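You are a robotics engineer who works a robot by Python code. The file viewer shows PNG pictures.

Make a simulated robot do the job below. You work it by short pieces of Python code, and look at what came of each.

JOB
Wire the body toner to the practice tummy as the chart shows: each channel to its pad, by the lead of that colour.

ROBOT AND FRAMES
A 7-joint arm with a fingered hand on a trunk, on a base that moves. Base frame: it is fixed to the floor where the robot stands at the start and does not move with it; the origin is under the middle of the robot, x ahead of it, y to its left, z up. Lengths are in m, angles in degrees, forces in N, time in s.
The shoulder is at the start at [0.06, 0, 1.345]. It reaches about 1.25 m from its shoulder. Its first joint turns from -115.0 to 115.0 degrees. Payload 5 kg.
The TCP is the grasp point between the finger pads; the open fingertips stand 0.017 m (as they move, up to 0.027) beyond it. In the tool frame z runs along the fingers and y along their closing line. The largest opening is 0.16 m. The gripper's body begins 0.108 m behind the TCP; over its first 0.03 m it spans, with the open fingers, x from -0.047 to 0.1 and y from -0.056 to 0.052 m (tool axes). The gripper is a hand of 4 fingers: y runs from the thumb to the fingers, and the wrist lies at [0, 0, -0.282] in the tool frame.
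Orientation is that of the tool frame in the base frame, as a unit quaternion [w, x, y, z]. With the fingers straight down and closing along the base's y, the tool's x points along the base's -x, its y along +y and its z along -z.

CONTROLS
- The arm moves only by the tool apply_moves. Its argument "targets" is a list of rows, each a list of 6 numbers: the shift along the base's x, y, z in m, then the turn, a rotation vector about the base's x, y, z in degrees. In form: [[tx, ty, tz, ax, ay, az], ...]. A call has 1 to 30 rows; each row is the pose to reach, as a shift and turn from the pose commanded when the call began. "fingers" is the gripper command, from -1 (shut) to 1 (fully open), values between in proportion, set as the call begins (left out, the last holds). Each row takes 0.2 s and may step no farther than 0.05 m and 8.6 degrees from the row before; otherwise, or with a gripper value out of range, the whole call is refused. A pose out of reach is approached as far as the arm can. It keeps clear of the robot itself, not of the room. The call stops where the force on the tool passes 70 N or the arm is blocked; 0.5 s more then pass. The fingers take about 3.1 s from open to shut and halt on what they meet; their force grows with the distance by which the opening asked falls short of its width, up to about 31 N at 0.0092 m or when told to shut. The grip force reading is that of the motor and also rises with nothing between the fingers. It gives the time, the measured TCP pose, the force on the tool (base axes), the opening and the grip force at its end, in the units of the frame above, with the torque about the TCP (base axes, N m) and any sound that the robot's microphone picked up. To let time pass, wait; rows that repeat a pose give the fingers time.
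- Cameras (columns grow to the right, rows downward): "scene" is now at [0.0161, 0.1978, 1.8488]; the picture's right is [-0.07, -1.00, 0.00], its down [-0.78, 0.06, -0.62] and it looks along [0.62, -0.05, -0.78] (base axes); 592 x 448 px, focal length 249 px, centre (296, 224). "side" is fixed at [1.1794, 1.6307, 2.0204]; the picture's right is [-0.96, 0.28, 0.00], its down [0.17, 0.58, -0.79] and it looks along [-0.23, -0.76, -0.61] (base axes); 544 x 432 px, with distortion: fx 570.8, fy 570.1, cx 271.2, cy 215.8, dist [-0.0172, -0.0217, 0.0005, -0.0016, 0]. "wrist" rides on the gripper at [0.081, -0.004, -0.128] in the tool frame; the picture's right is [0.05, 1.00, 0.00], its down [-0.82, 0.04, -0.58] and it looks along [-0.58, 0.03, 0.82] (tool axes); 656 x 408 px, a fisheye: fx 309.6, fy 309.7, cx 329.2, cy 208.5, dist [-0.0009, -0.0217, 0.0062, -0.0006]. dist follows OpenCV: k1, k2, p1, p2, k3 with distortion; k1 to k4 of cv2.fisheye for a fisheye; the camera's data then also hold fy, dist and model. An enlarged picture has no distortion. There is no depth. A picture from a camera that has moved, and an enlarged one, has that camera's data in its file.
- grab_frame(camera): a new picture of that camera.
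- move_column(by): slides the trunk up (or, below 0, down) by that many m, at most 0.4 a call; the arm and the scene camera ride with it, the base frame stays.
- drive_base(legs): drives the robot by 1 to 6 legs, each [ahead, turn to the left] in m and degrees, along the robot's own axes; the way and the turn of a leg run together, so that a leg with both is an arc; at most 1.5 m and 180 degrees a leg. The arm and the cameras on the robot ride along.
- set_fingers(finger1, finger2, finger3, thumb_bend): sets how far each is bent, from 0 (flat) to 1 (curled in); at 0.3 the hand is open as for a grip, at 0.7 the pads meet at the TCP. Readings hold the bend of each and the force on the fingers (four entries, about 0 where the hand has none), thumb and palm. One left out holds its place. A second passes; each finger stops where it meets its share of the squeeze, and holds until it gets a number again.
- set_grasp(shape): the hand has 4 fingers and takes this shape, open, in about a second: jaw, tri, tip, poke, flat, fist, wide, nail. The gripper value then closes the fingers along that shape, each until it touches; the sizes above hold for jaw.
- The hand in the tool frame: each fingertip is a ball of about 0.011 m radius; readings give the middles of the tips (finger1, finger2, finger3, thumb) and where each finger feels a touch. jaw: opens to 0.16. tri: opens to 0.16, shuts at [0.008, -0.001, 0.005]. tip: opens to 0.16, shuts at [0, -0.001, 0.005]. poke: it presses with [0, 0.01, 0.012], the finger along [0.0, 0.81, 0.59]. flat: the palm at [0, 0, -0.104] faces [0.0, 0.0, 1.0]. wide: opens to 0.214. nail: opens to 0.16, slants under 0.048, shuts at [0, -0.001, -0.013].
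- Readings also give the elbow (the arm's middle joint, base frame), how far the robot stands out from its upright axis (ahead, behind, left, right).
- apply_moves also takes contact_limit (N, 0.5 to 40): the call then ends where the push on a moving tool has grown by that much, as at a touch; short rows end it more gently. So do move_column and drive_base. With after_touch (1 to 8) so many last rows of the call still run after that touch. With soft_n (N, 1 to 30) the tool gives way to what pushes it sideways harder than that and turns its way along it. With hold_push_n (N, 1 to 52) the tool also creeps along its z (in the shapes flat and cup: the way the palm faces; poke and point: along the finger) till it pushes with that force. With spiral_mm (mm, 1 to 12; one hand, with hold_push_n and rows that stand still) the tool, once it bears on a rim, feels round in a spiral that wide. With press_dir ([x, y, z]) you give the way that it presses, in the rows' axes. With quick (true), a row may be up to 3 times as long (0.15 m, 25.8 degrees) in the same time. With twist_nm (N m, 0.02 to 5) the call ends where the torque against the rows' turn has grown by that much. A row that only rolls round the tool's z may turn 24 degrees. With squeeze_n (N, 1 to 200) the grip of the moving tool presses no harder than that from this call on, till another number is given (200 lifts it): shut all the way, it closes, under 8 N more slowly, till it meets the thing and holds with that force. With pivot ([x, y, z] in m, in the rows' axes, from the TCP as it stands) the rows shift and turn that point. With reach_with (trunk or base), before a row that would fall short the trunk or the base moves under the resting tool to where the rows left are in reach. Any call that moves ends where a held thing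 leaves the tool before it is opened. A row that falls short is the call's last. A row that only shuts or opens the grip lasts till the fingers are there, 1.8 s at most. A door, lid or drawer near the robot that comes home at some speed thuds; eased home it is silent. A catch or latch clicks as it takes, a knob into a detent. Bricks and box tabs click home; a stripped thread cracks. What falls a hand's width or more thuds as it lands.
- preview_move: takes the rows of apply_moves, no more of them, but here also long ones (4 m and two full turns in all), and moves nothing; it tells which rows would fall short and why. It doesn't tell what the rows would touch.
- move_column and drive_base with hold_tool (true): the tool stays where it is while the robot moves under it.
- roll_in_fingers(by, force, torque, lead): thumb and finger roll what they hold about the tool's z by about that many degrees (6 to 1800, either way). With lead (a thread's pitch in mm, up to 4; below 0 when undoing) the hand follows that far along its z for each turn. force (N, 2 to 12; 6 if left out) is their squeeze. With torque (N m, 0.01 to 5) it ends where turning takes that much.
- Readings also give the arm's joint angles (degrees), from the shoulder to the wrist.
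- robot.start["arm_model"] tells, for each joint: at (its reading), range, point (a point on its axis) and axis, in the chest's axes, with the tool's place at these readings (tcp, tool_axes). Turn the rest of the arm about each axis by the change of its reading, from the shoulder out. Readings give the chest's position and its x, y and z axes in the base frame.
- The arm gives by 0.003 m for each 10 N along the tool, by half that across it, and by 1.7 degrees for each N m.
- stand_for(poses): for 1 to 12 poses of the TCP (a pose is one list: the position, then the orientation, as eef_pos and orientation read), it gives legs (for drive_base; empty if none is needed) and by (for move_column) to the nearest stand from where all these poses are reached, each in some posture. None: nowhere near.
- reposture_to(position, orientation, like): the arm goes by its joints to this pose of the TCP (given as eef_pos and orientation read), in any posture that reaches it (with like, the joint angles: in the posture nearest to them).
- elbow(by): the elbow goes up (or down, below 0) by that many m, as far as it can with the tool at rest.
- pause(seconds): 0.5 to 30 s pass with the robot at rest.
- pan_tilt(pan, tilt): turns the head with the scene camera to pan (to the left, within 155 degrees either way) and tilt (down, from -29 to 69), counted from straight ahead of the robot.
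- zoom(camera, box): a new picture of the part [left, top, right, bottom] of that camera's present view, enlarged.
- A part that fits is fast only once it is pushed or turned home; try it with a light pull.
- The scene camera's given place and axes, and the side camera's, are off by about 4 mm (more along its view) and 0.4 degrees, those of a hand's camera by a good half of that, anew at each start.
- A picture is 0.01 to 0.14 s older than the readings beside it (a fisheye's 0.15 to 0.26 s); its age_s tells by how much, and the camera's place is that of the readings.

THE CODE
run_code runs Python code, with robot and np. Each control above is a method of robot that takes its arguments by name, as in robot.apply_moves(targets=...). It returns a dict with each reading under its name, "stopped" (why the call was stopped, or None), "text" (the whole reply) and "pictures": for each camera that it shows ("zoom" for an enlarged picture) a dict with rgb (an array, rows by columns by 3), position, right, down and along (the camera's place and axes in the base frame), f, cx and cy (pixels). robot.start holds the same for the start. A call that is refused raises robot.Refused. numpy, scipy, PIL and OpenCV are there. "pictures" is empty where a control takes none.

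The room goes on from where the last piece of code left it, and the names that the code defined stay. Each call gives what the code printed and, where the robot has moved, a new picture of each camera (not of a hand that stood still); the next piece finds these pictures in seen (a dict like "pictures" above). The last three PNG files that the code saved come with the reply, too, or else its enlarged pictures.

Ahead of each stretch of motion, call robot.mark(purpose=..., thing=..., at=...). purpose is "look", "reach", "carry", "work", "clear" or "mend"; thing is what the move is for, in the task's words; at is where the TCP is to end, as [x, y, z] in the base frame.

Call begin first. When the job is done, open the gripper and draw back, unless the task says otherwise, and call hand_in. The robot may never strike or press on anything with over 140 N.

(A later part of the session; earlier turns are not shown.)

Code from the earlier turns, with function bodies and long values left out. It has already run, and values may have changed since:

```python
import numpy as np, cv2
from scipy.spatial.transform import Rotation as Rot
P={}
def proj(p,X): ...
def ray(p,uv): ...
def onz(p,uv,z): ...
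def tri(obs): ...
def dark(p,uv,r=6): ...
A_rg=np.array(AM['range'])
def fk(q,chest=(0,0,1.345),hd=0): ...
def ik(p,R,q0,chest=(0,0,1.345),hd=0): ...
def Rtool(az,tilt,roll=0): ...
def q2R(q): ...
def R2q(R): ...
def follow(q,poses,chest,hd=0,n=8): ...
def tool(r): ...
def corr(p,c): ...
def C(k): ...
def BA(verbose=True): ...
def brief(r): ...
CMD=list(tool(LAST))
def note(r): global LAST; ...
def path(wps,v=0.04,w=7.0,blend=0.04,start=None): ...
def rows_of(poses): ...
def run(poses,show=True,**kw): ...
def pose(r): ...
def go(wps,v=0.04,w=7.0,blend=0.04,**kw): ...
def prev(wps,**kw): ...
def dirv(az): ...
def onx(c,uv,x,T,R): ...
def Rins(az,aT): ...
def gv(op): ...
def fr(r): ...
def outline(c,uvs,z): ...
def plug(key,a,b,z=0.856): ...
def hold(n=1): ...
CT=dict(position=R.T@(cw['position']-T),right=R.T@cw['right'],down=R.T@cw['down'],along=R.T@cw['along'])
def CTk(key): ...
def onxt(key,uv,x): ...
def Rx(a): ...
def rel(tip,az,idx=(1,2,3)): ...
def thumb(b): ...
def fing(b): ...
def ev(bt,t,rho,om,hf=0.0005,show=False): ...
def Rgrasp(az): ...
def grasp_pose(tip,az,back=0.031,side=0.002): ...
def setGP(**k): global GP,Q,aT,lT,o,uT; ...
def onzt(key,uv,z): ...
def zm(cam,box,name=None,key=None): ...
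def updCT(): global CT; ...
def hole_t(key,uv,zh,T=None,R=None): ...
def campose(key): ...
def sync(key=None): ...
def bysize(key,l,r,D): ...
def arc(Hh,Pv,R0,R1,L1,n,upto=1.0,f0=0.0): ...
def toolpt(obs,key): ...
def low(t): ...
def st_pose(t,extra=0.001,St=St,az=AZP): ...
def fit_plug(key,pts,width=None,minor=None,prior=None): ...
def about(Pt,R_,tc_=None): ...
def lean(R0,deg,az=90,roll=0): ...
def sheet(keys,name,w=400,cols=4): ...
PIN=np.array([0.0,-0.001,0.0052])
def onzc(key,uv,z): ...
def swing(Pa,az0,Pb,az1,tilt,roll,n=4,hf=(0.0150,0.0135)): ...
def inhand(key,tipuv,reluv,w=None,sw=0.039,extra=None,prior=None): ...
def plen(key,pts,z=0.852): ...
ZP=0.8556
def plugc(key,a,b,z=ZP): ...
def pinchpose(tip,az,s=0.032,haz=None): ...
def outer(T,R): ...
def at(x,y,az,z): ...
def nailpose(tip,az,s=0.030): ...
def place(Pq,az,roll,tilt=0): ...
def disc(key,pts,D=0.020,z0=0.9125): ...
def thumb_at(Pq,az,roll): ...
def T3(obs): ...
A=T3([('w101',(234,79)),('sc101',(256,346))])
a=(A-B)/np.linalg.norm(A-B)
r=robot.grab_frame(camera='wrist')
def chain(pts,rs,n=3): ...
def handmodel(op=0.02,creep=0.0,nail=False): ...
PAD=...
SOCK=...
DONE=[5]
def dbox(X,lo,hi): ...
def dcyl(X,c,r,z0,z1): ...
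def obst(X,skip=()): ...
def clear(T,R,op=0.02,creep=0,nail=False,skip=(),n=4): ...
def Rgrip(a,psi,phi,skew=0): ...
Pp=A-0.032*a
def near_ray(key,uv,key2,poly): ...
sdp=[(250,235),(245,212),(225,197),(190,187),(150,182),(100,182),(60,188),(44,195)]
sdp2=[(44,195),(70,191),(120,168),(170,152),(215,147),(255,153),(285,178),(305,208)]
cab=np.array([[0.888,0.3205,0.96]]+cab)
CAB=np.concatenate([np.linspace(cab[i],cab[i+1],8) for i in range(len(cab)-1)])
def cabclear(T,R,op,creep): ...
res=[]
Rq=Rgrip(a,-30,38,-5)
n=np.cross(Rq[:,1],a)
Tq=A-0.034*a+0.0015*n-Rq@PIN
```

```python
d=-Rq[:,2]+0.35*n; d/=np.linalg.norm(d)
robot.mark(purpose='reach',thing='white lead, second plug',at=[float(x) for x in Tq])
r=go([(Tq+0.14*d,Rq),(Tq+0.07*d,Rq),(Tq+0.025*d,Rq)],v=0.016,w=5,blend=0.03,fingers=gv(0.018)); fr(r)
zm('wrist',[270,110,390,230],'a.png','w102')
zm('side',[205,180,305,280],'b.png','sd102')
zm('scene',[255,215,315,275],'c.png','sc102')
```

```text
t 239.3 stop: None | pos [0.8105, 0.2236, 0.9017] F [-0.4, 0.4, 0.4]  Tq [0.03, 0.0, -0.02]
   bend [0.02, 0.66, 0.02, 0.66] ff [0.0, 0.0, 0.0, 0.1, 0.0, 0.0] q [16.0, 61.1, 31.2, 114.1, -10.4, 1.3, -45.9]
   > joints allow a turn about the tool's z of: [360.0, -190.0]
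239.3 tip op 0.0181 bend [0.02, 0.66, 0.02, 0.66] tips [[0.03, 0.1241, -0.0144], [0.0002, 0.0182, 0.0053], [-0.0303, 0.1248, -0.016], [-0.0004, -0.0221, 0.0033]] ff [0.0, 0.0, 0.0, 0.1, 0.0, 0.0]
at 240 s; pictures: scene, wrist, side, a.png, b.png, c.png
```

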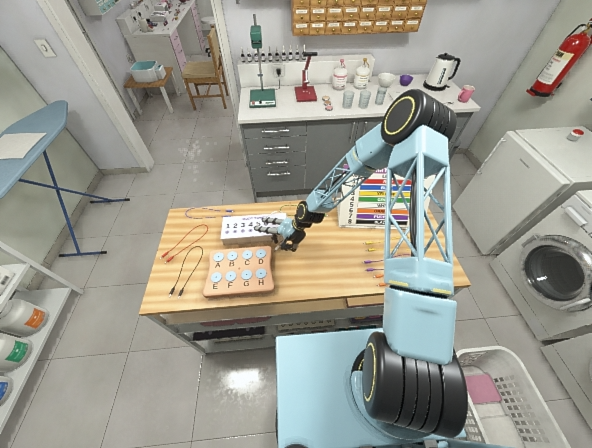

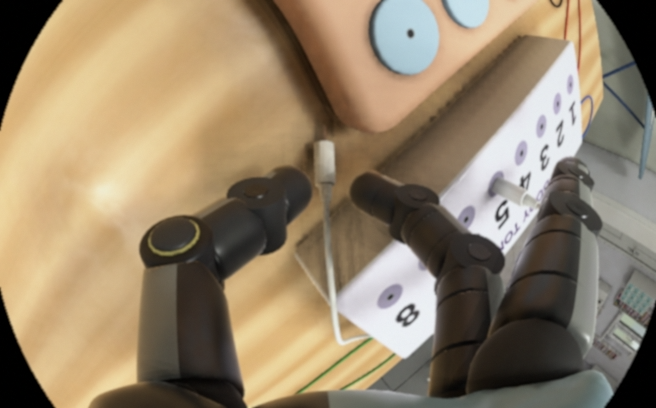

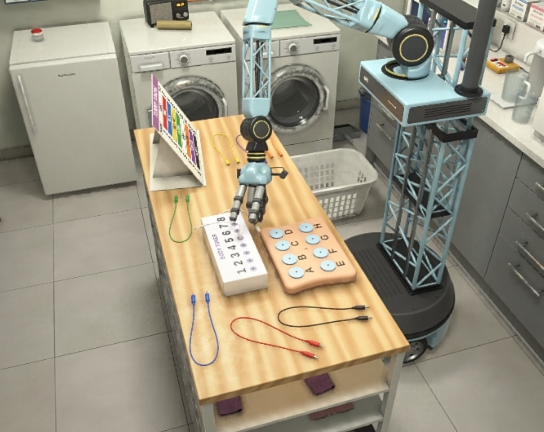

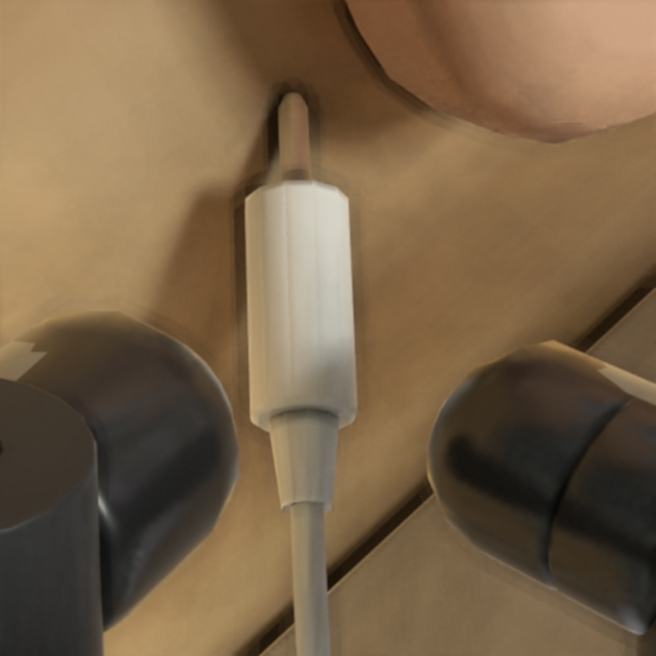

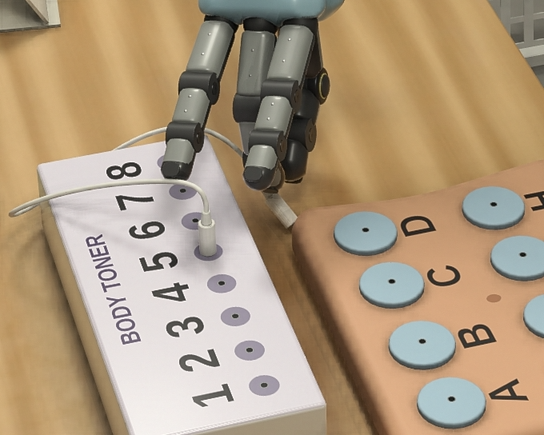

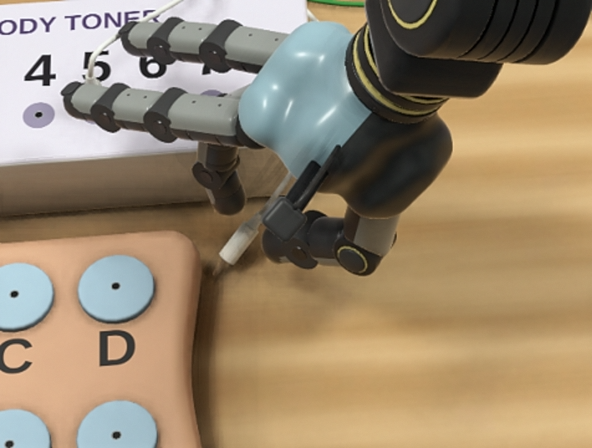

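```python
T,R=CMD
tT,aT=inhand('w102',(292,93),(307,505),w=107,extra=None)
print(T+R@tT,R@aT,'before',A,a)
A2=onzc('w102',(292,93),0.8506); print('tip on table',A2)
B2=T3([('w102',(307,505)),('w101',(352,398))]); A3=T3([('w102',(292,93)),('w101',(234,79))])
Tw,Rw=campose('w102'); print('cam-cmd',Tw-T)
print(R.T@(A3-Tw),R.T@(B2-Tw),np.linalg.norm(A3-B2))
```

```text
tip [ 0.0162 -0.0057  0.0564] phi 40.6 skew -4.1 res [0. 0. 0. 0. 0.]
s 49.6  off: y -1.2, toward the camera side -21.0 mm
[0.7986 0.2524 0.8516] [-0.4777  0.6395 -0.6024] before [0.8013 0.253  0.8513] [-0.4529  0.6215 -0.6393]
tip on table [0.799  0.2527 0.8506]
[0.824  0.2229 0.8818] [0.0006 0.0006]
[0.8005 0.2552 0.8506] [0.0003 0.0003]
cam-cmd [0.0012 0.0019 0.0011]
[ 0.0157 -0.0056  0.0587] [-0.0164 -0.002   0.0197] 0.05064102973310272
at 240 s; pictures: none, as the robot has not moved
```

```python
T,R=CMD[0].copy(),CMD[1].copy()
D_=R@np.array([-0.0044,-0.0015,0.0257])
r=run([(T+D_*u,R) for u in (0.15,0.33,0.52,0.7,0.85,0.94,1.0)],contact_limit=2.0); fr(r); print(CMD[0]-T-D_)
zm('wrist',[270,110,390,240],'a.png','w103')
```

```text
t 242.0 stop: stopped in row 7: the force on the tool changed by as much as was asked; the commanded pose now lies on the row's line, as far along as the tool got | pos [0.8161, 0.2301, 0.8793] F [0.3, -0.4, 0.2]  Tq [0.01, 0.03, -0.04]
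   bend [0.02, 0.66, 0.02, 0.66] ff [0.0, 0.0, 0.0, 0.0, 0.5, 0.0] q [14.8, 63.7, 30.3, 111.9, -10.7, 0.7, -46.0]
   > touch: [-, -, -, [-0.0075, -0.0242, 0.0191]]
   > joints allow a turn about the tool's z of: [360.0, -280.0]
   > stopped in row 7: the force on the tool changed by as much as was asked; the commanded pose now lies on the row's line, as far along as the tool got
242.0 tip op 0.0174 bend [0.02, 0.66, 0.02, 0.66] tips [[0.03, 0.1241, -0.0144], [0.0002, 0.0182, 0.0053], [-0.0302, 0.1244, -0.0147], [-0.0001, -0.0202, 0.0042]] ff [0.0, 0.0, 0.0, 0.0, 0.5, 0.0]
[ 0.0022 -0.0005  0.0018]
at 242 s; pictures: scene, wrist, side, a.png
```

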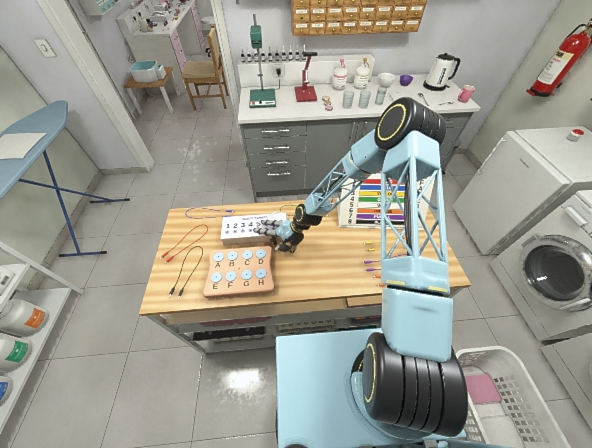

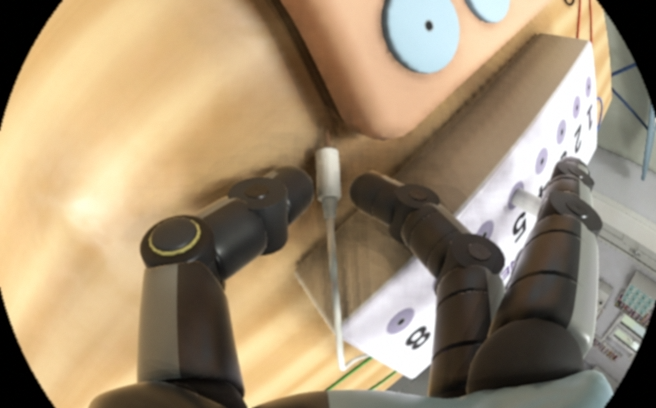

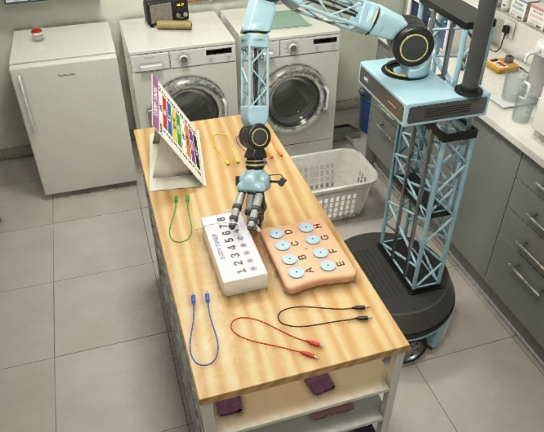

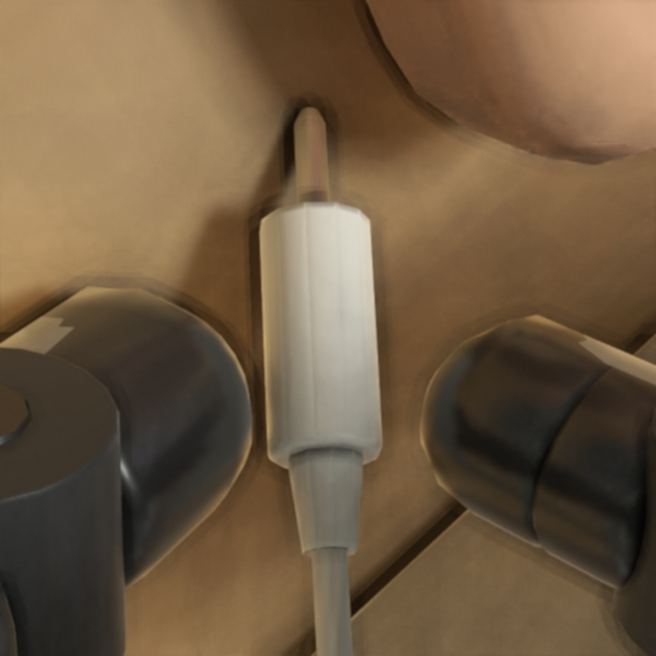

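```python
tT,aT=inhand('w103',(309,106),(330,548),w=115)
for w in (114,116): inhand('w103',(309,106),(330,548),w=w)
```

```text
tip [ 0.0226 -0.004   0.0321] phi 39.7 skew -4.5 res [0. 0. 0. 0. 0.]
s 35.3  off: y -0.2, toward the camera side 0.2 mm
tip [ 0.0224 -0.004   0.0327] phi 40.7 skew -4.6 res [ 0.  0.  0.  0. -0.]
s 35.6  off: y -0.1, toward the camera side -1.0 mm
tip [ 0.0229 -0.004   0.0314] phi 38.7 skew -4.5 res [0. 0. 0. 0. 0.]
s 34.9  off: y -0.3, toward the camera side 1.5 mm
at 242 s; pictures: none, as the robot has not moved
```

```python
T,R=CMD[0].copy(),CMD[1].copy()
r=run([(T,R)],fingers=-1,squeeze_n=14); fr(r)
zm('wrist',[270,110,390,240],'a.png','w104')
tT0=np.array([0.0222,-0.0035,0.0322]); aT0=aT
Ri=Rins(180,aT0); Hh=np.r_[PAD['B'],0.8965]
Ti=Hh+[0,0,0.016]-Ri@tT0
wps=[(T+0.06*d,R),(np.array([0.79,0.30,0.985]),Rot.from_matrix([R,Ri]).mean().as_matrix()),(Ti+[0,-0.01,0.02],Ri),(Ti,Ri)]
ps=path(wps,v=0.025,w=6,blend=0.025)
print([clear(p,Rr,0.008,1 if i>6 else 0.5,n=1)[0] for i,(p,Rr) in enumerate(ps)])
print('seated',clear(Ti-[0,0,0.032],Ri,0.008,1))
prev(wps)
```

```text
t 243.3 stop: None | pos [0.8162, 0.2302, 0.879] F [-0.1, -0.2, -0.9] [-0.02, -0.06, 0.12] Tq [-0.01, -0.01, 0.01]
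   bend [0.13, 0.69, 0.12, 0.68] ff [0.0, 12.2, 0.0, 0.0, 12.3, 0.0] q [14.8, 63.7, 30.3, 111.9, -10.7, 0.7, -46.0]
   > touch: [-, [0.0002, 0.0064, 0.0047], -, [0.0001, -0.0061, 0.0045]]
   > joints allow a turn about the tool's z of: [360.0, -280.0]
243.3 tip op 0.0085 bend [0.13, 0.69, 0.12, 0.68] tips [[0.0303, 0.1116, -0.0039], [-0.0001, 0.0138, 0.0062], [-0.0303, 0.1126, -0.0049], [0.0006, -0.0154, 0.0024]] ff [0.0, 12.2, 0.0, 0.0, 12.3, 0.0]
[(6.4, 'f2', 'tummy'), (15.1, 'f2', 'tummy'), (27.5, 'f3', 'plug5'), (29.3, 'f3', 'plug5'), (35.0, 'f3', 'plug5'), (45.9, 'th', 'tummy'), (56.5, 'th', 'tummy'), (60.5, 'th', 'pads'), (62.4, 'th', 'pads'), (61.2, 'th', 'pads'), (59.7, 'th', 'pads'), (58.5, 'th', 'pads'), (49.1, 'f1', 'pads'), (40.6, 'f1', 'pads'), (32.6, 'f1', 'tummy')]
seated [(0.6, 'f1', 'tummy'), (5.1, 'th', 'pads'), (7.6, 'f2', 'pads'), (10.1, 'th', 'tummy')]
every row is in reach
fingertips at the last pose, as now bent (base frame): [[0.729, 0.546, 0.944], [0.766, 0.45, 0.948], [0.775, 0.547, 0.983], [0.766, 0.42, 0.948]]
at 243 s; pictures: scene, wrist, side, a.png
```

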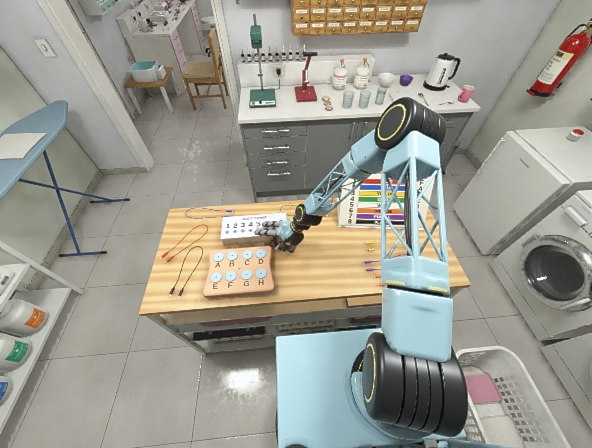

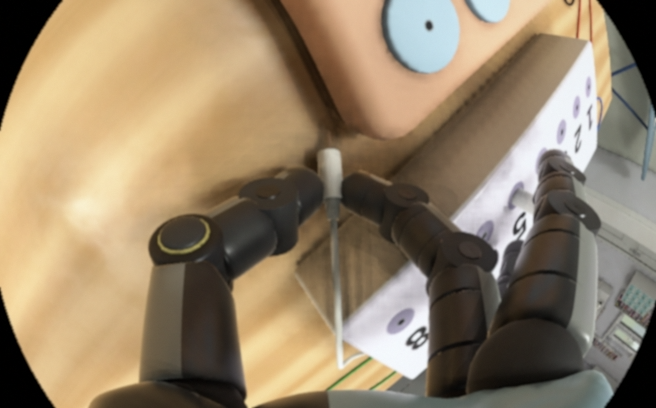

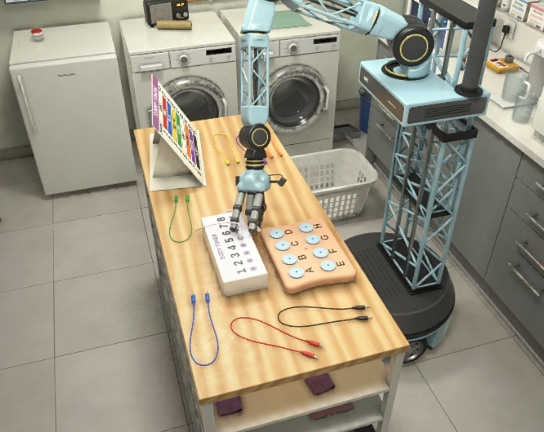

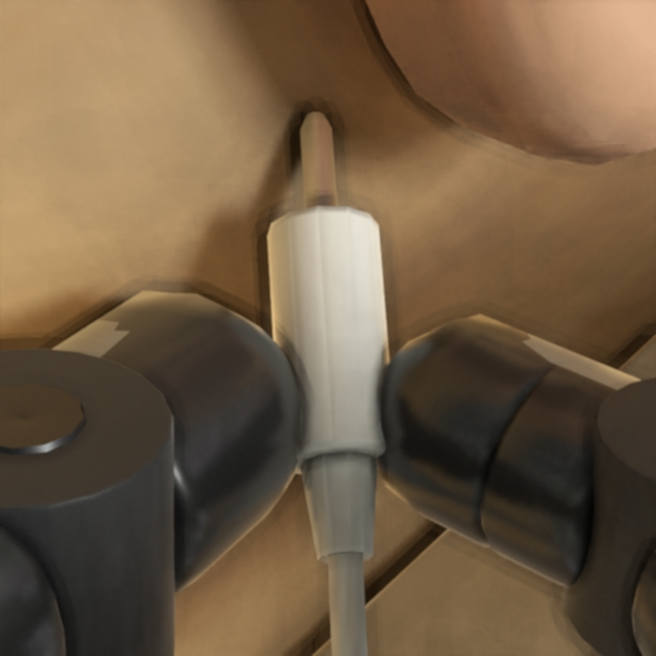

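```python
robot.mark(purpose='carry',thing='white lead plug to pad B',at=[float(x) for x in Ti])
r=go(wps,v=0.022,w=5,blend=0.025); fr(r)
zm('wrist',[270,100,390,240],'a.png','w105')
zm('side',[205,180,335,300],'b.png','sd105')
```

```text
t 247.3 stop: None | pos [0.7628, 0.4347, 0.9508] F [1.0, -0.8, -0.5]  Tq [-0.01, 0.05, -0.01]
   bend [0.27, 0.69, 0.27, 0.68] ff [0.0, 12.1, 0.0, 0.1, 12.3, 0.1] q [-60.3, 53.6, -14.3, 117.4, 39.2, -25.0, -78.6]
   > touch: [-, [0.0003, 0.0064, 0.0057], -, [0.0002, -0.0061, 0.0034]]
   > joints allow a turn about the tool's z of: [340.0, -220.0]
247.3 tip op 0.0085 bend [0.27, 0.69, 0.27, 0.68] tips [[0.0299, 0.0941, 0.0042], [-0.0002, 0.0131, 0.0057], [-0.0301, 0.0938, 0.0034], [0.0006, -0.0154, 0.0024]] ff [0.0, 12.1, 0.0, 0.1, 12.3, 0.1]
at 247 s; pictures: scene, wrist, side, a.png, b.png
```

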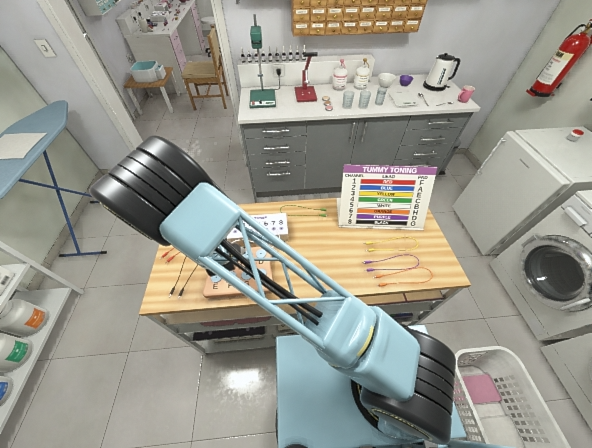

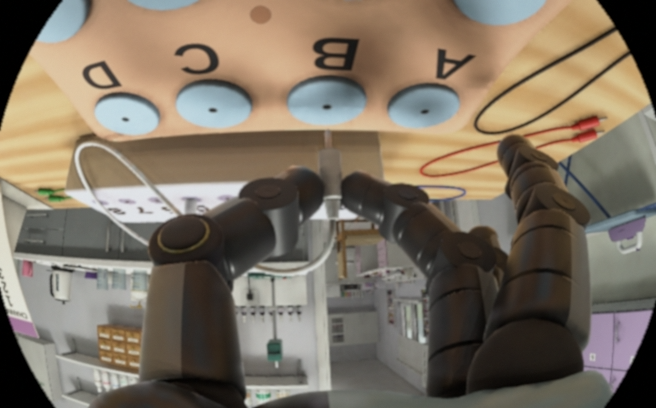

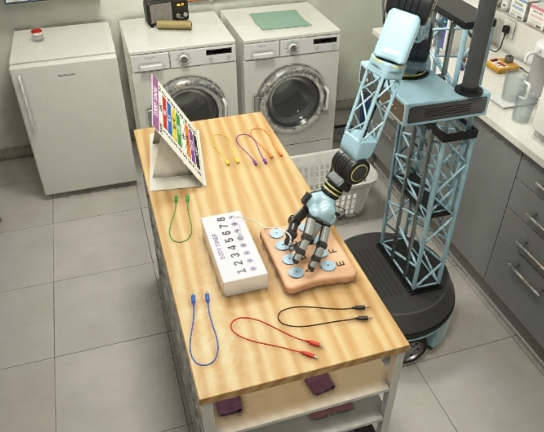

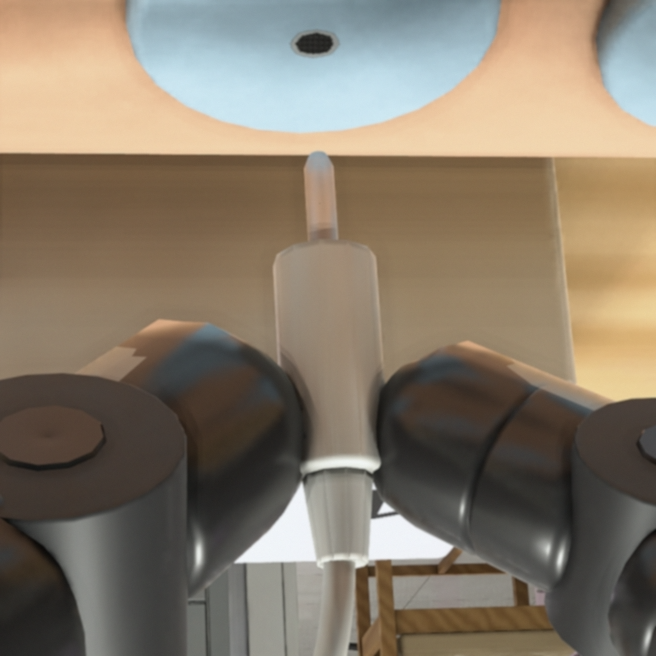

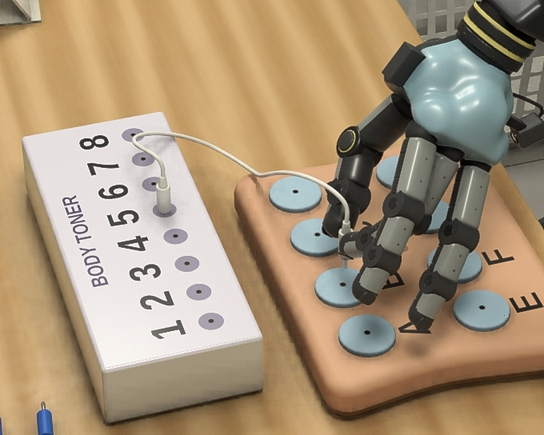

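```python
zm('side',[272,244,302,274],'a.png','sd106')
zm('wrist',[280,70,375,165],'b.png','w106')
tT,aT=inhand('w105',(318,151),(342,560),w=103,sw=0.016)
```

```text
tip [ 0.0229 -0.0031  0.0308] phi 38.9 skew -5.0 res [ 0.  0.  0. -0. -0.]
s 34.4  off: y 0.9, toward the camera side 1.7 mm
at 247 s; pictures: a.png, b.png
```

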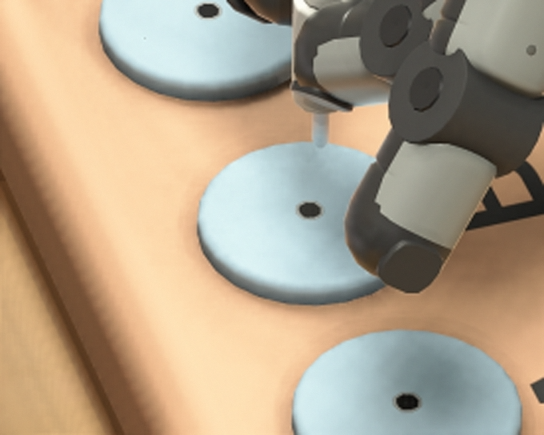

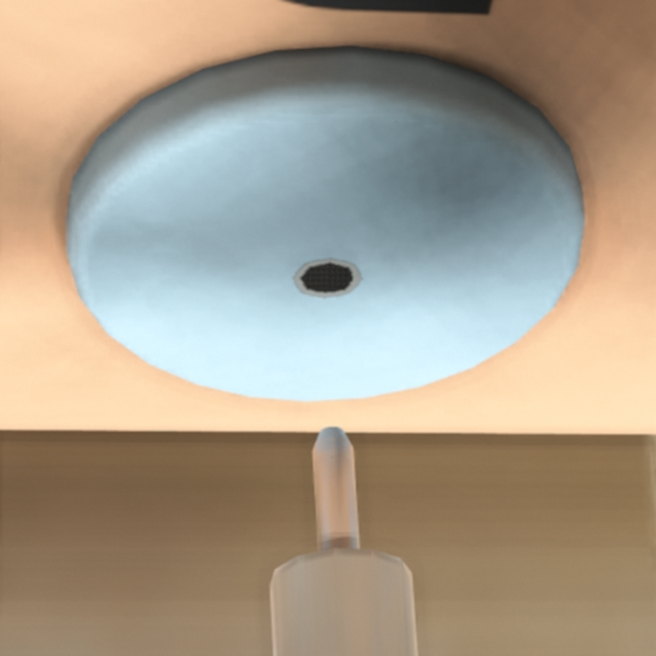

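```python
Ht=T3([('w106',(328,278)),('sd106',(310,210))]); Tt=T3([('w106',(331,431)),('sd106',(320,147))])
print('tip-hole',Tt-Ht)
Tw,Rw=campose('w106'); print('tip tool',Rw.T@(Tt-Tw),'hole tool',Rw.T@(Ht-Tw))
T,R=CMD; print('axis',R@aT,'hole cmd',onzc('w106',(328,278),0.8965),'tip cmd',T+R@tT)
print(bysize('w106',(67,236),(584,215),0.042), np.linalg.norm(bysize('w106',(67,236),(584,215),0.042)-CT['position']), np.linalg.norm(Rw.T@(Ht-Tw)-CT['position']))
```

```text
[0.7671 0.436  0.8961] [0.0007 0.0007]
[0.7652 0.4354 0.9123] [0.0005 0.0005]
tip-hole [-0.0019 -0.0006  0.0162]
tip tool [ 0.0219 -0.0034  0.0312] hole tool [ 0.0307 -0.0043  0.0449]
axis [ 0.0148 -0.0068 -0.9999] hole cmd [0.7695 0.4364 0.8965] tip cmd [0.7663 0.4357 0.9131]
[ 0.0391 -0.0044  0.0326] 0.166410367601071 0.18055788328149291
at 247 s; pictures: none, as the robot has not moved
```

```python
T,R=CMD[0].copy(),CMD[1].copy()
r=go([(T+[0.0021,0.0006,-0.0137],R)],v=0.006,w=2,squeeze_n=24); fr(r)
zm('side',[274,249,298,273],'a.png','sd107')
zm('wrist',[295,100,360,165],'b.png','w107')
```

```text
t 248.5 stop: None | pos [0.7653, 0.4355, 0.9381] F [-0.1, -0.1, 1.1]  Tq [-0.01, -0.03, -0.01]
   bend [0.27, 0.69, 0.26, 0.68] ff [0.0, 20.4, 0.0, 0.0, 20.6, 0.0] q [-59.9, 55.2, -13.8, 116.4, 38.8, -25.6, -78.0]
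   > touch: [-, [0.0006, 0.0065, 0.0048], -, [-0.0001, -0.0061, 0.0047]]
   > joints allow a turn about the tool's z of: [340.0, -220.0]
248.5 tip op 0.0081 bend [0.27, 0.69, 0.26, 0.68] tips [[0.0298, 0.0939, 0.0038], [-0.0002, 0.0131, 0.0057], [-0.0307, 0.0944, 0.004], [0.0002, -0.0146, 0.0032]] ff [0.0, 20.4, 0.0, 0.0, 20.6, 0.0]
at 249 s; pictures: scene, wrist, side, a.png, b.png
```

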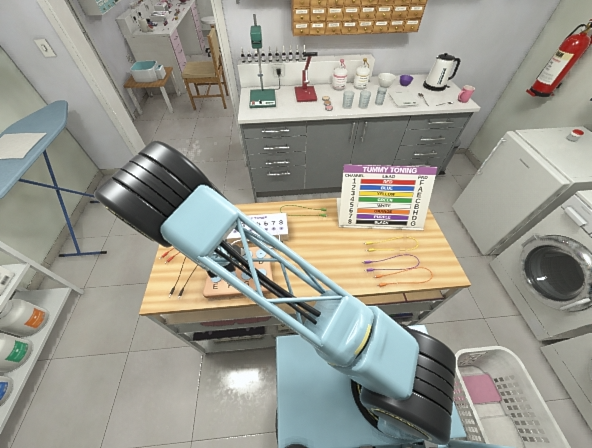

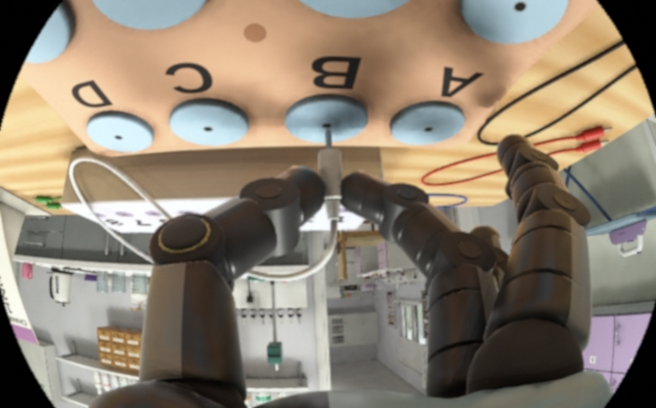

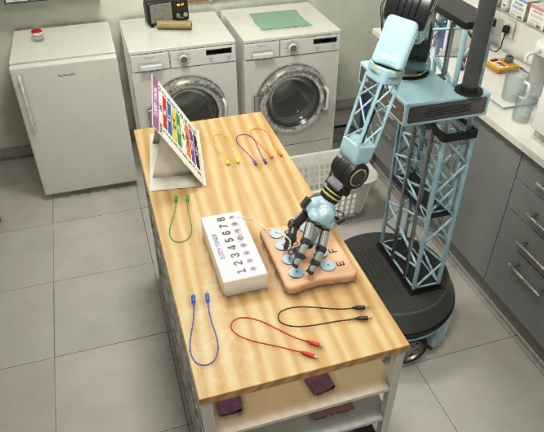

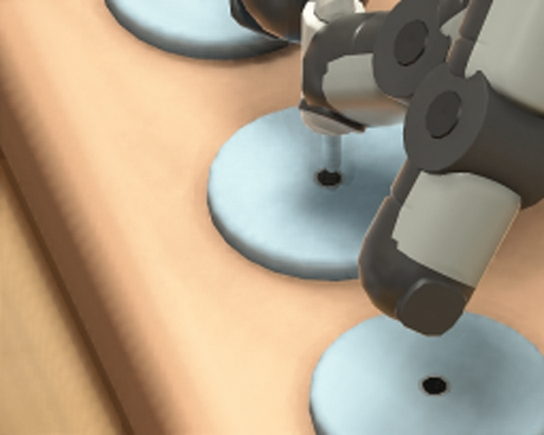

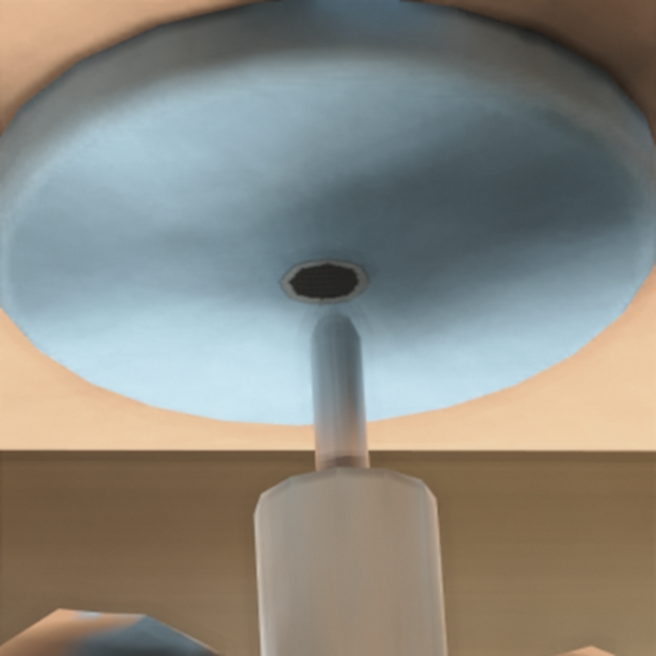

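```python
def plugin(dxy,h,name,extra=0.022):
    """tip is h above the mouth; returns the readings after the press"""
    T,R=CMD[0].copy()+np.r_[dxy,0],CMD[1].copy()
    robot.mark(purpose='work',thing=name,at=[float(x) for x in T-[0,0,h+0.015]])
    ds=list(np.linspace(0,h,max(2,int(np.ceil(h/0.004))+1))[1:]*0.85)+[h+0.001,h+0.003,h+0.005]
    r=run([(T-[0,0,d],R) for d in ds],contact_limit=3.0,squeeze_n=24)
    if r['stopped']:
        print('stopped at depth %.1f mm'%((T[2]-CMD[0][2]-h)*1e3)); return r
    r=run([(T-[0,0,h+d],R) for d in (0.008,0.011,0.014,0.017,0.019,0.021,extra)],contact_limit=20); fr(r)
    return r
r=plugin([0.0002,-0.0006],0.0026,'white lead plug into pad B')
zm('wrist',[295,115,360,180],'b.png','w108')
```

```text
t 250.2 stop: stopped in row 4: the force on the tool changed by as much as was asked; the commanded pose now lies on the row's line, as far along as the tool got | pos [0.7656, 0.4361, 0.9292] F [-0.1, -0.2, 0.8]  Tq [-0.04, 0.02, -0.02]
   bend [0.27, 0.69, 0.26, 0.68] ff [0.0, 21.0, 0.0, 0.0, 21.6, 0.0] q [-59.6, 56.0, -13.5, 116.0, 38.5, -25.9, -77.6]
   > touch: [-, [-0.0001, 0.0056, 0.0048], -, [-0.0007, -0.0049, 0.0041]]
   > joints allow a turn about the tool's z of: [330.0, -220.0]
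   > stopped in row 4: the force on the tool changed by as much as was asked; the commanded pose now lies on the row's line, as far along as the tool got
stopped at depth 6.1 mm
at 250 s; pictures: scene, wrist, side, b.png
```

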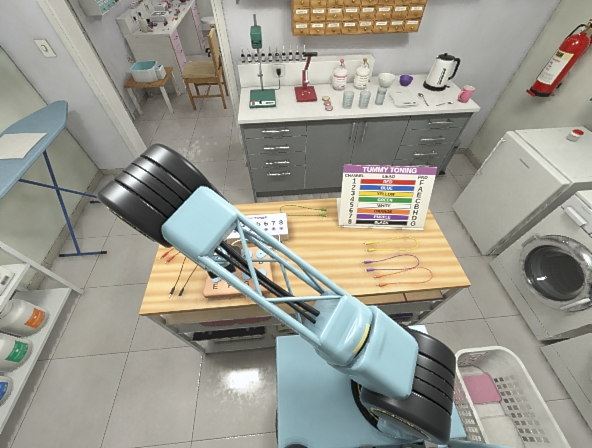

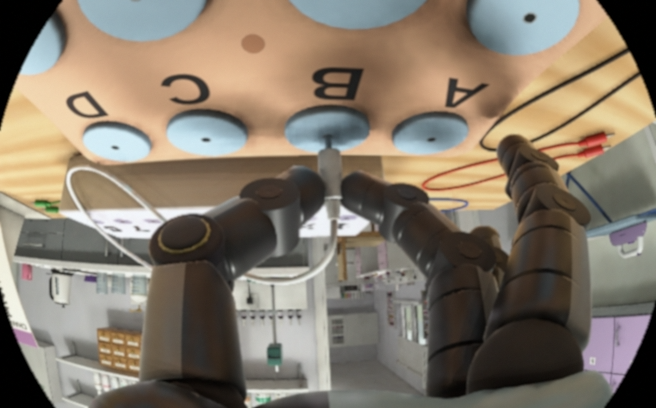

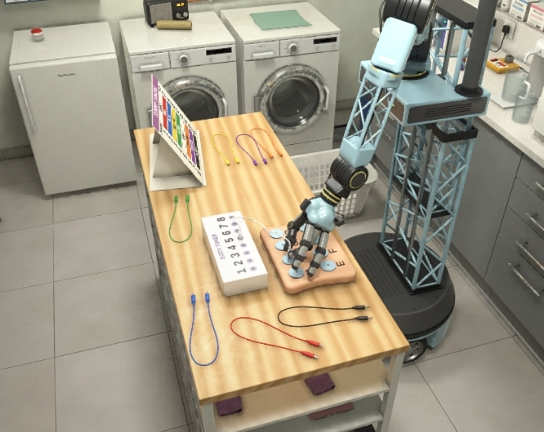

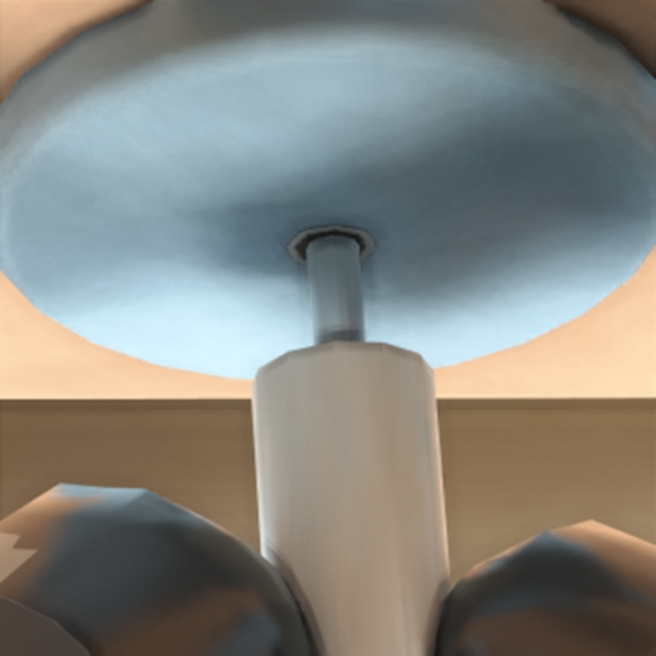

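```python
def press(rem,over=0.008):
    T,R=CMD[0].copy(),CMD[1].copy()
    ds=list(np.arange(0.003,rem+over-0.001,0.003))+[rem+over]
    r=run([(T-[0,0,d],R) for d in ds],contact_limit=20,squeeze_n=24); fr(r); return r
def pull(r):
    f=r['wrist_force'][2]; T,R=CMD[0].copy(),CMD[1].copy(); up=max(f,0)*0.00048+0.0018
    r=run([(T+[0,0,d],R) for d in (up*0.5,up,up)]); return r
r=press(0.0093)
zm('wrist',[295,115,360,180],'a.png','w109')
```

```text
t 251.7 stop: None | pos [0.7645, 0.4365, 0.9205] F [-0.8, -2.4, 16.7]  Tq [-0.03, -0.05, -0.02]
   bend [0.27, 0.69, 0.26, 0.68] ff [0.0, 23.4, 0.1, 0.0, 26.5, 0.0] q [-59.3, 57.4, -13.0, 115.4, 38.0, -27.0, -76.8]
   > touch: [-, [-0.0006, 0.006, 0.0054], -, [0.0004, -0.0055, 0.0035]]
   > joints allow a turn about the tool's z of: [330.0, -220.0]
   > heard: snap
251.7 tip op 0.0086 bend [0.27, 0.69, 0.26, 0.68] tips [[0.0298, 0.0939, 0.0038], [-0.0002, 0.0131, 0.0057], [-0.0307, 0.0944, 0.004], [0.0002, -0.0146, 0.0032]] ff [0.0, 23.4, 0.1, 0.0, 26.5, 0.0]
at 252 s; pictures: scene, wrist, side, a.png
```

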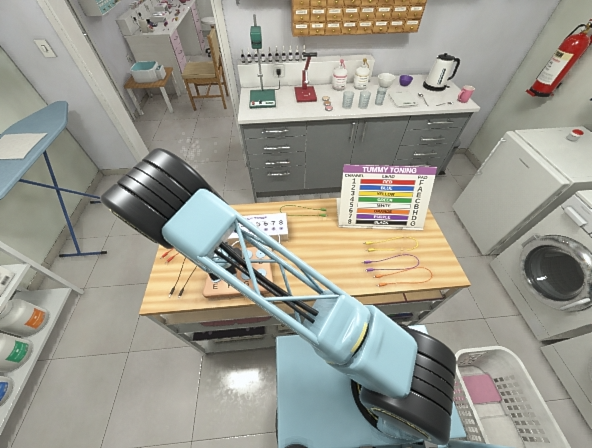

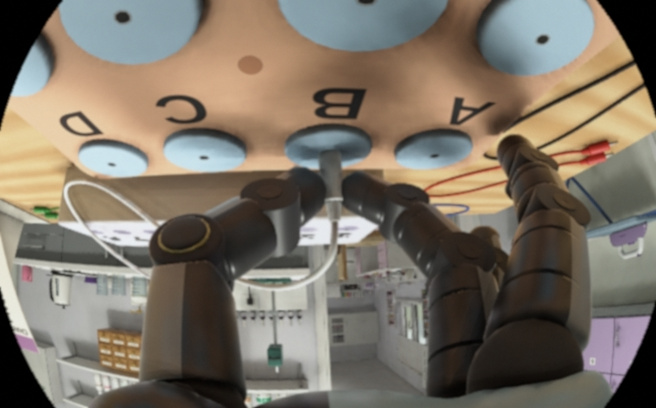

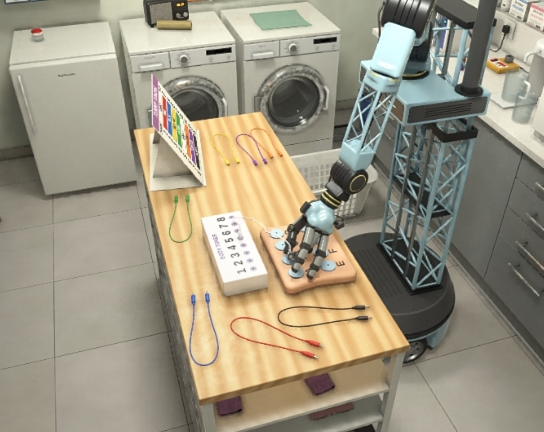

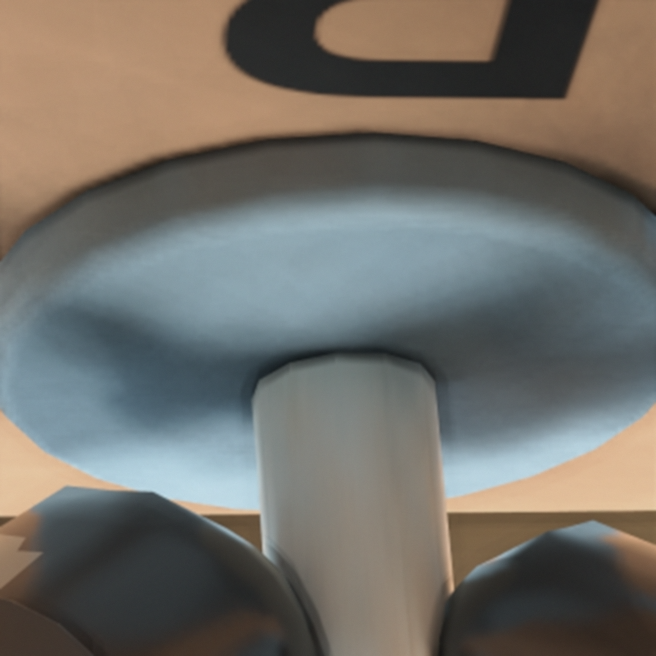

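```python
r=pull(r); print('pull',r['wrist_force'])
zm('wrist',[295,115,360,180],'a.png','w110')
DONE.append('B')
if r['wrist_force'][2]<-1.5:
    T,R=CMD[0].copy(),CMD[1].copy()
    robot.mark(purpose='clear',thing='white lead plug in pad B',at=[0.68,0.38,1.04])
    To,Ro=pinchpose(np.array([0.597,-0.176,ZP]),96)
    ps=[(T+[0,0,-0.001],R)]+path([(T+[-0.03,0,0.035],R),(np.array([0.68,0.37,1.03]),Rtool(165,-25)),(np.array([0.62,0.05,1.02]),Rtool(120,-5))],v=0.04,w=7,blend=0.03)
    ps2=path([(T+[-0.03,0,0.035],R),(np.array([0.68,0.37,1.03]),Rtool(165,-25)),(np.array([0.62,-0.05,1.0]),Rtool(112,-3)),(To+[0,0,0.045],Ro)],v=0.04,w=7,blend=0.03)
    robot.mark(purpose='reach',thing='orange lead plug',at=[float(x) for x in To])
    r=run([(T+[0,0,-0.001],R)]*2+ps2,fingers=gv(0.02),squeeze_n=200); fr(r)
    zm('wrist',[230,70,430,270],'b.png','w111')
    zm('side',[195,185,345,305],'c.png','sd111')
```

```text
t 252.6 stop: None | pos [0.765, 0.4352, 0.9208] F [0.0, -0.8, -5.1]  Tq [0.02, 0.0, 0.01]
   bend [0.27, 0.69, 0.27, 0.68] ff [0.0, 22.1, 0.1, 0.1, 22.4, 0.0] q [-59.3, 56.9, -13.2, 115.7, 37.9, -26.5, -76.9]
   > touch: [-, [-0.0002, 0.0069, 0.0048], -, [0.0003, -0.0056, 0.0037]]
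   > joints allow a turn about the tool's z of: [330.0, -220.0]
pull [0.0, -0.8, -5.1]
t 258.1 stop: None | pos [0.6017, -0.208, 0.9162] F [0.6, 0.4, -0.5]  Tq [0.01, -0.01, 0.03]
   bend [0.02, 0.65, 0.02, 0.65] ff [0.0, 0.0, 0.0, 0.0, 0.0, 0.1] q [-10.1, 57.8, -41.4, 133.3, 94.5, 34.0, -117.0]
   > joints allow a turn about the tool's z of: [290.0, -50.0]
258.1 tip op 0.0184 bend [0.02, 0.65, 0.02, 0.65] tips [[0.0305, 0.1239, -0.0139], [0.0004, 0.0203, 0.0066], [-0.0292, 0.1246, -0.0134], [0.0002, -0.0219, 0.0037]] ff [0.0, 0.0, 0.0, 0.0, 0.0, 0.1]
at 258 s; pictures: scene, wrist, side, a.png, b.png, c.png
```

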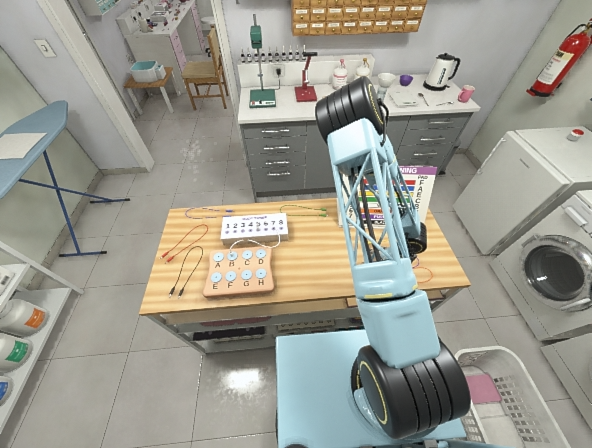

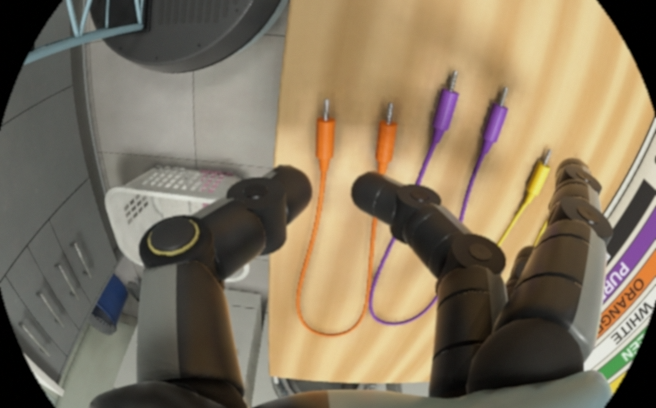

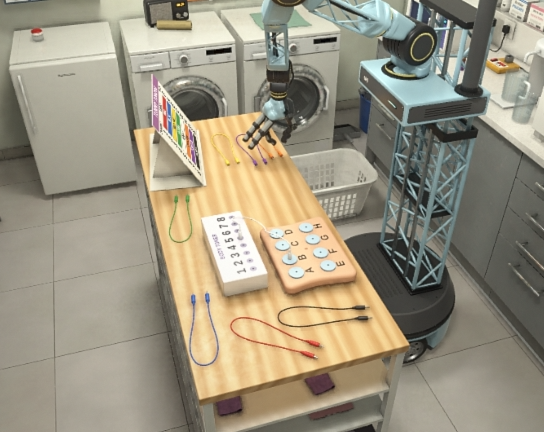

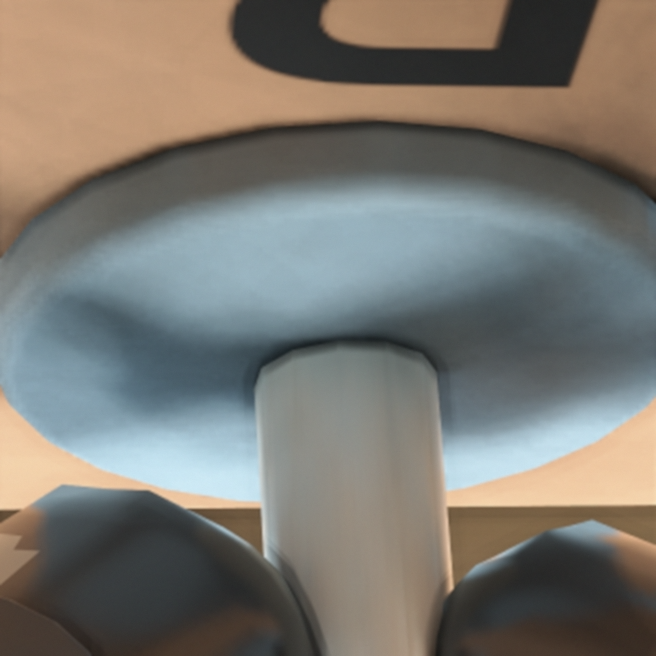

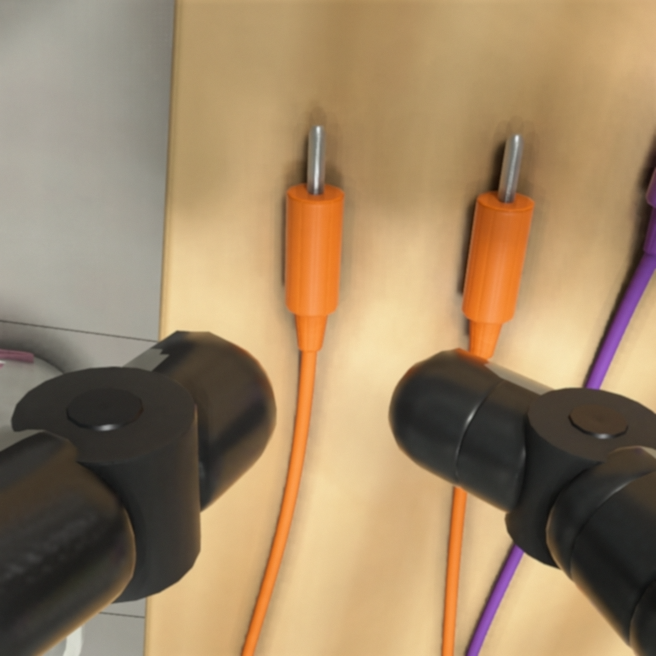

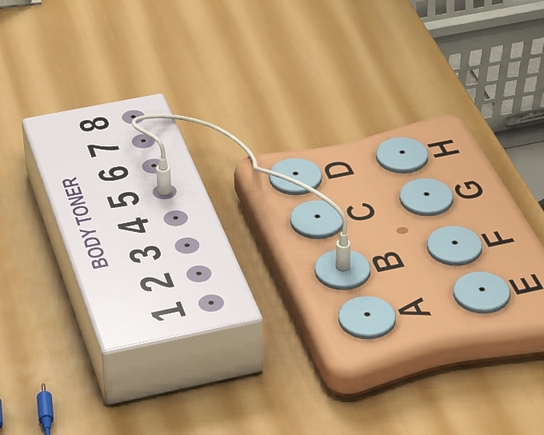

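```python
print(A_rg.tolist())
tip,az=plugc('w111',(317,126),(310,347))
tip2,az2=plugc('w111',(516,135),(481,356))
E=[onzc('w111',uv,0.848) for uv in [(176,0),(160,330),(145,650)]]; print(E)
def Wpath(tip,az,xe,s=0.033,haz=90.5,tilt=60,op=0.016,zt=0.8496,out=180):
    """cage the plug, push it to the edge line and swing the hand round it"""
    Pq=tip-s*dirv(az); o=dirv(out); e=xe(Pq)           # e: distance inside the edge
    Pe=Pq+o*(e-0.0043); Pe[2]=zt+0.006
    R0=Rtool(az,0); g=op/2+0.0117
    T0=Pq+dirv(az+90)*(g-0.0178)-R0@np.array([0,-0.001,0]); T0[2]=zt+0.0201
    Pa=Pe-o*0.006; R1=Rtool(haz,0); T1=Pa-R1@np.array([0,-0.001,0]); T1[2]=zt+0.0199
    return (T0,R0),[(T1,R1)]+swing(Pa,haz,Pe,haz,tilt,-20)
xe=lambda Pq: Pq[0]-np.interp(Pq[1],[E[2][1],E[1][1],E[0][1]],[E[2][0],E[1][0],E[0][0]])
st,wps=Wpath(tip,az,xe)
print(st[0],[w[0] for w in wps]); print([clear(p,Rr,0.016,n=1)[0] for p,Rr in [st]+wps])
prev([st]+wps)
```

```text
[[-112.0, 112.0], [-18.0, 155.0], [-147.0, 147.0], [2.0, 147.0], [-164.0, 164.0], [-115.0, 115.0], [-172.0, 172.0]]
tip [ 0.594  -0.1759  0.8556] az 96.8 len 0.0497
tip [ 0.6337 -0.1714  0.8556] az 96.6 len 0.0503
[array([ 0.5639, -0.1588,  0.848 ]), array([ 0.5645, -0.2303,  0.848 ]), array([ 0.5656, -0.3409,  0.848 ])]
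[ 0.597  -0.2088  0.8697] [array([ 0.5756, -0.2087,  0.8695]), array([ 0.5736, -0.21  ,  0.8676]), array([ 0.5717, -0.2113,  0.8651]), array([ 0.5699, -0.2123,  0.8623]), array([ 0.5687, -0.2132,  0.8594])]
[(0.2, 'f2', 'table'), (0.0, 'f2', 'table'), (0.3, 'th', 'table'), (-1.6, 'th', 'table'), (-3.2, 'th', 'table'), (-2.4, 'th', 'table')]
every row is in reach
fingertips at the last pose, as now bent (base frame): [[0.674, -0.211, 0.935], [0.588, -0.209, 0.865], [0.692, -0.24, 0.886], [0.548, -0.211, 0.852]]
at 258 s; pictures: scene, wrist, side
```

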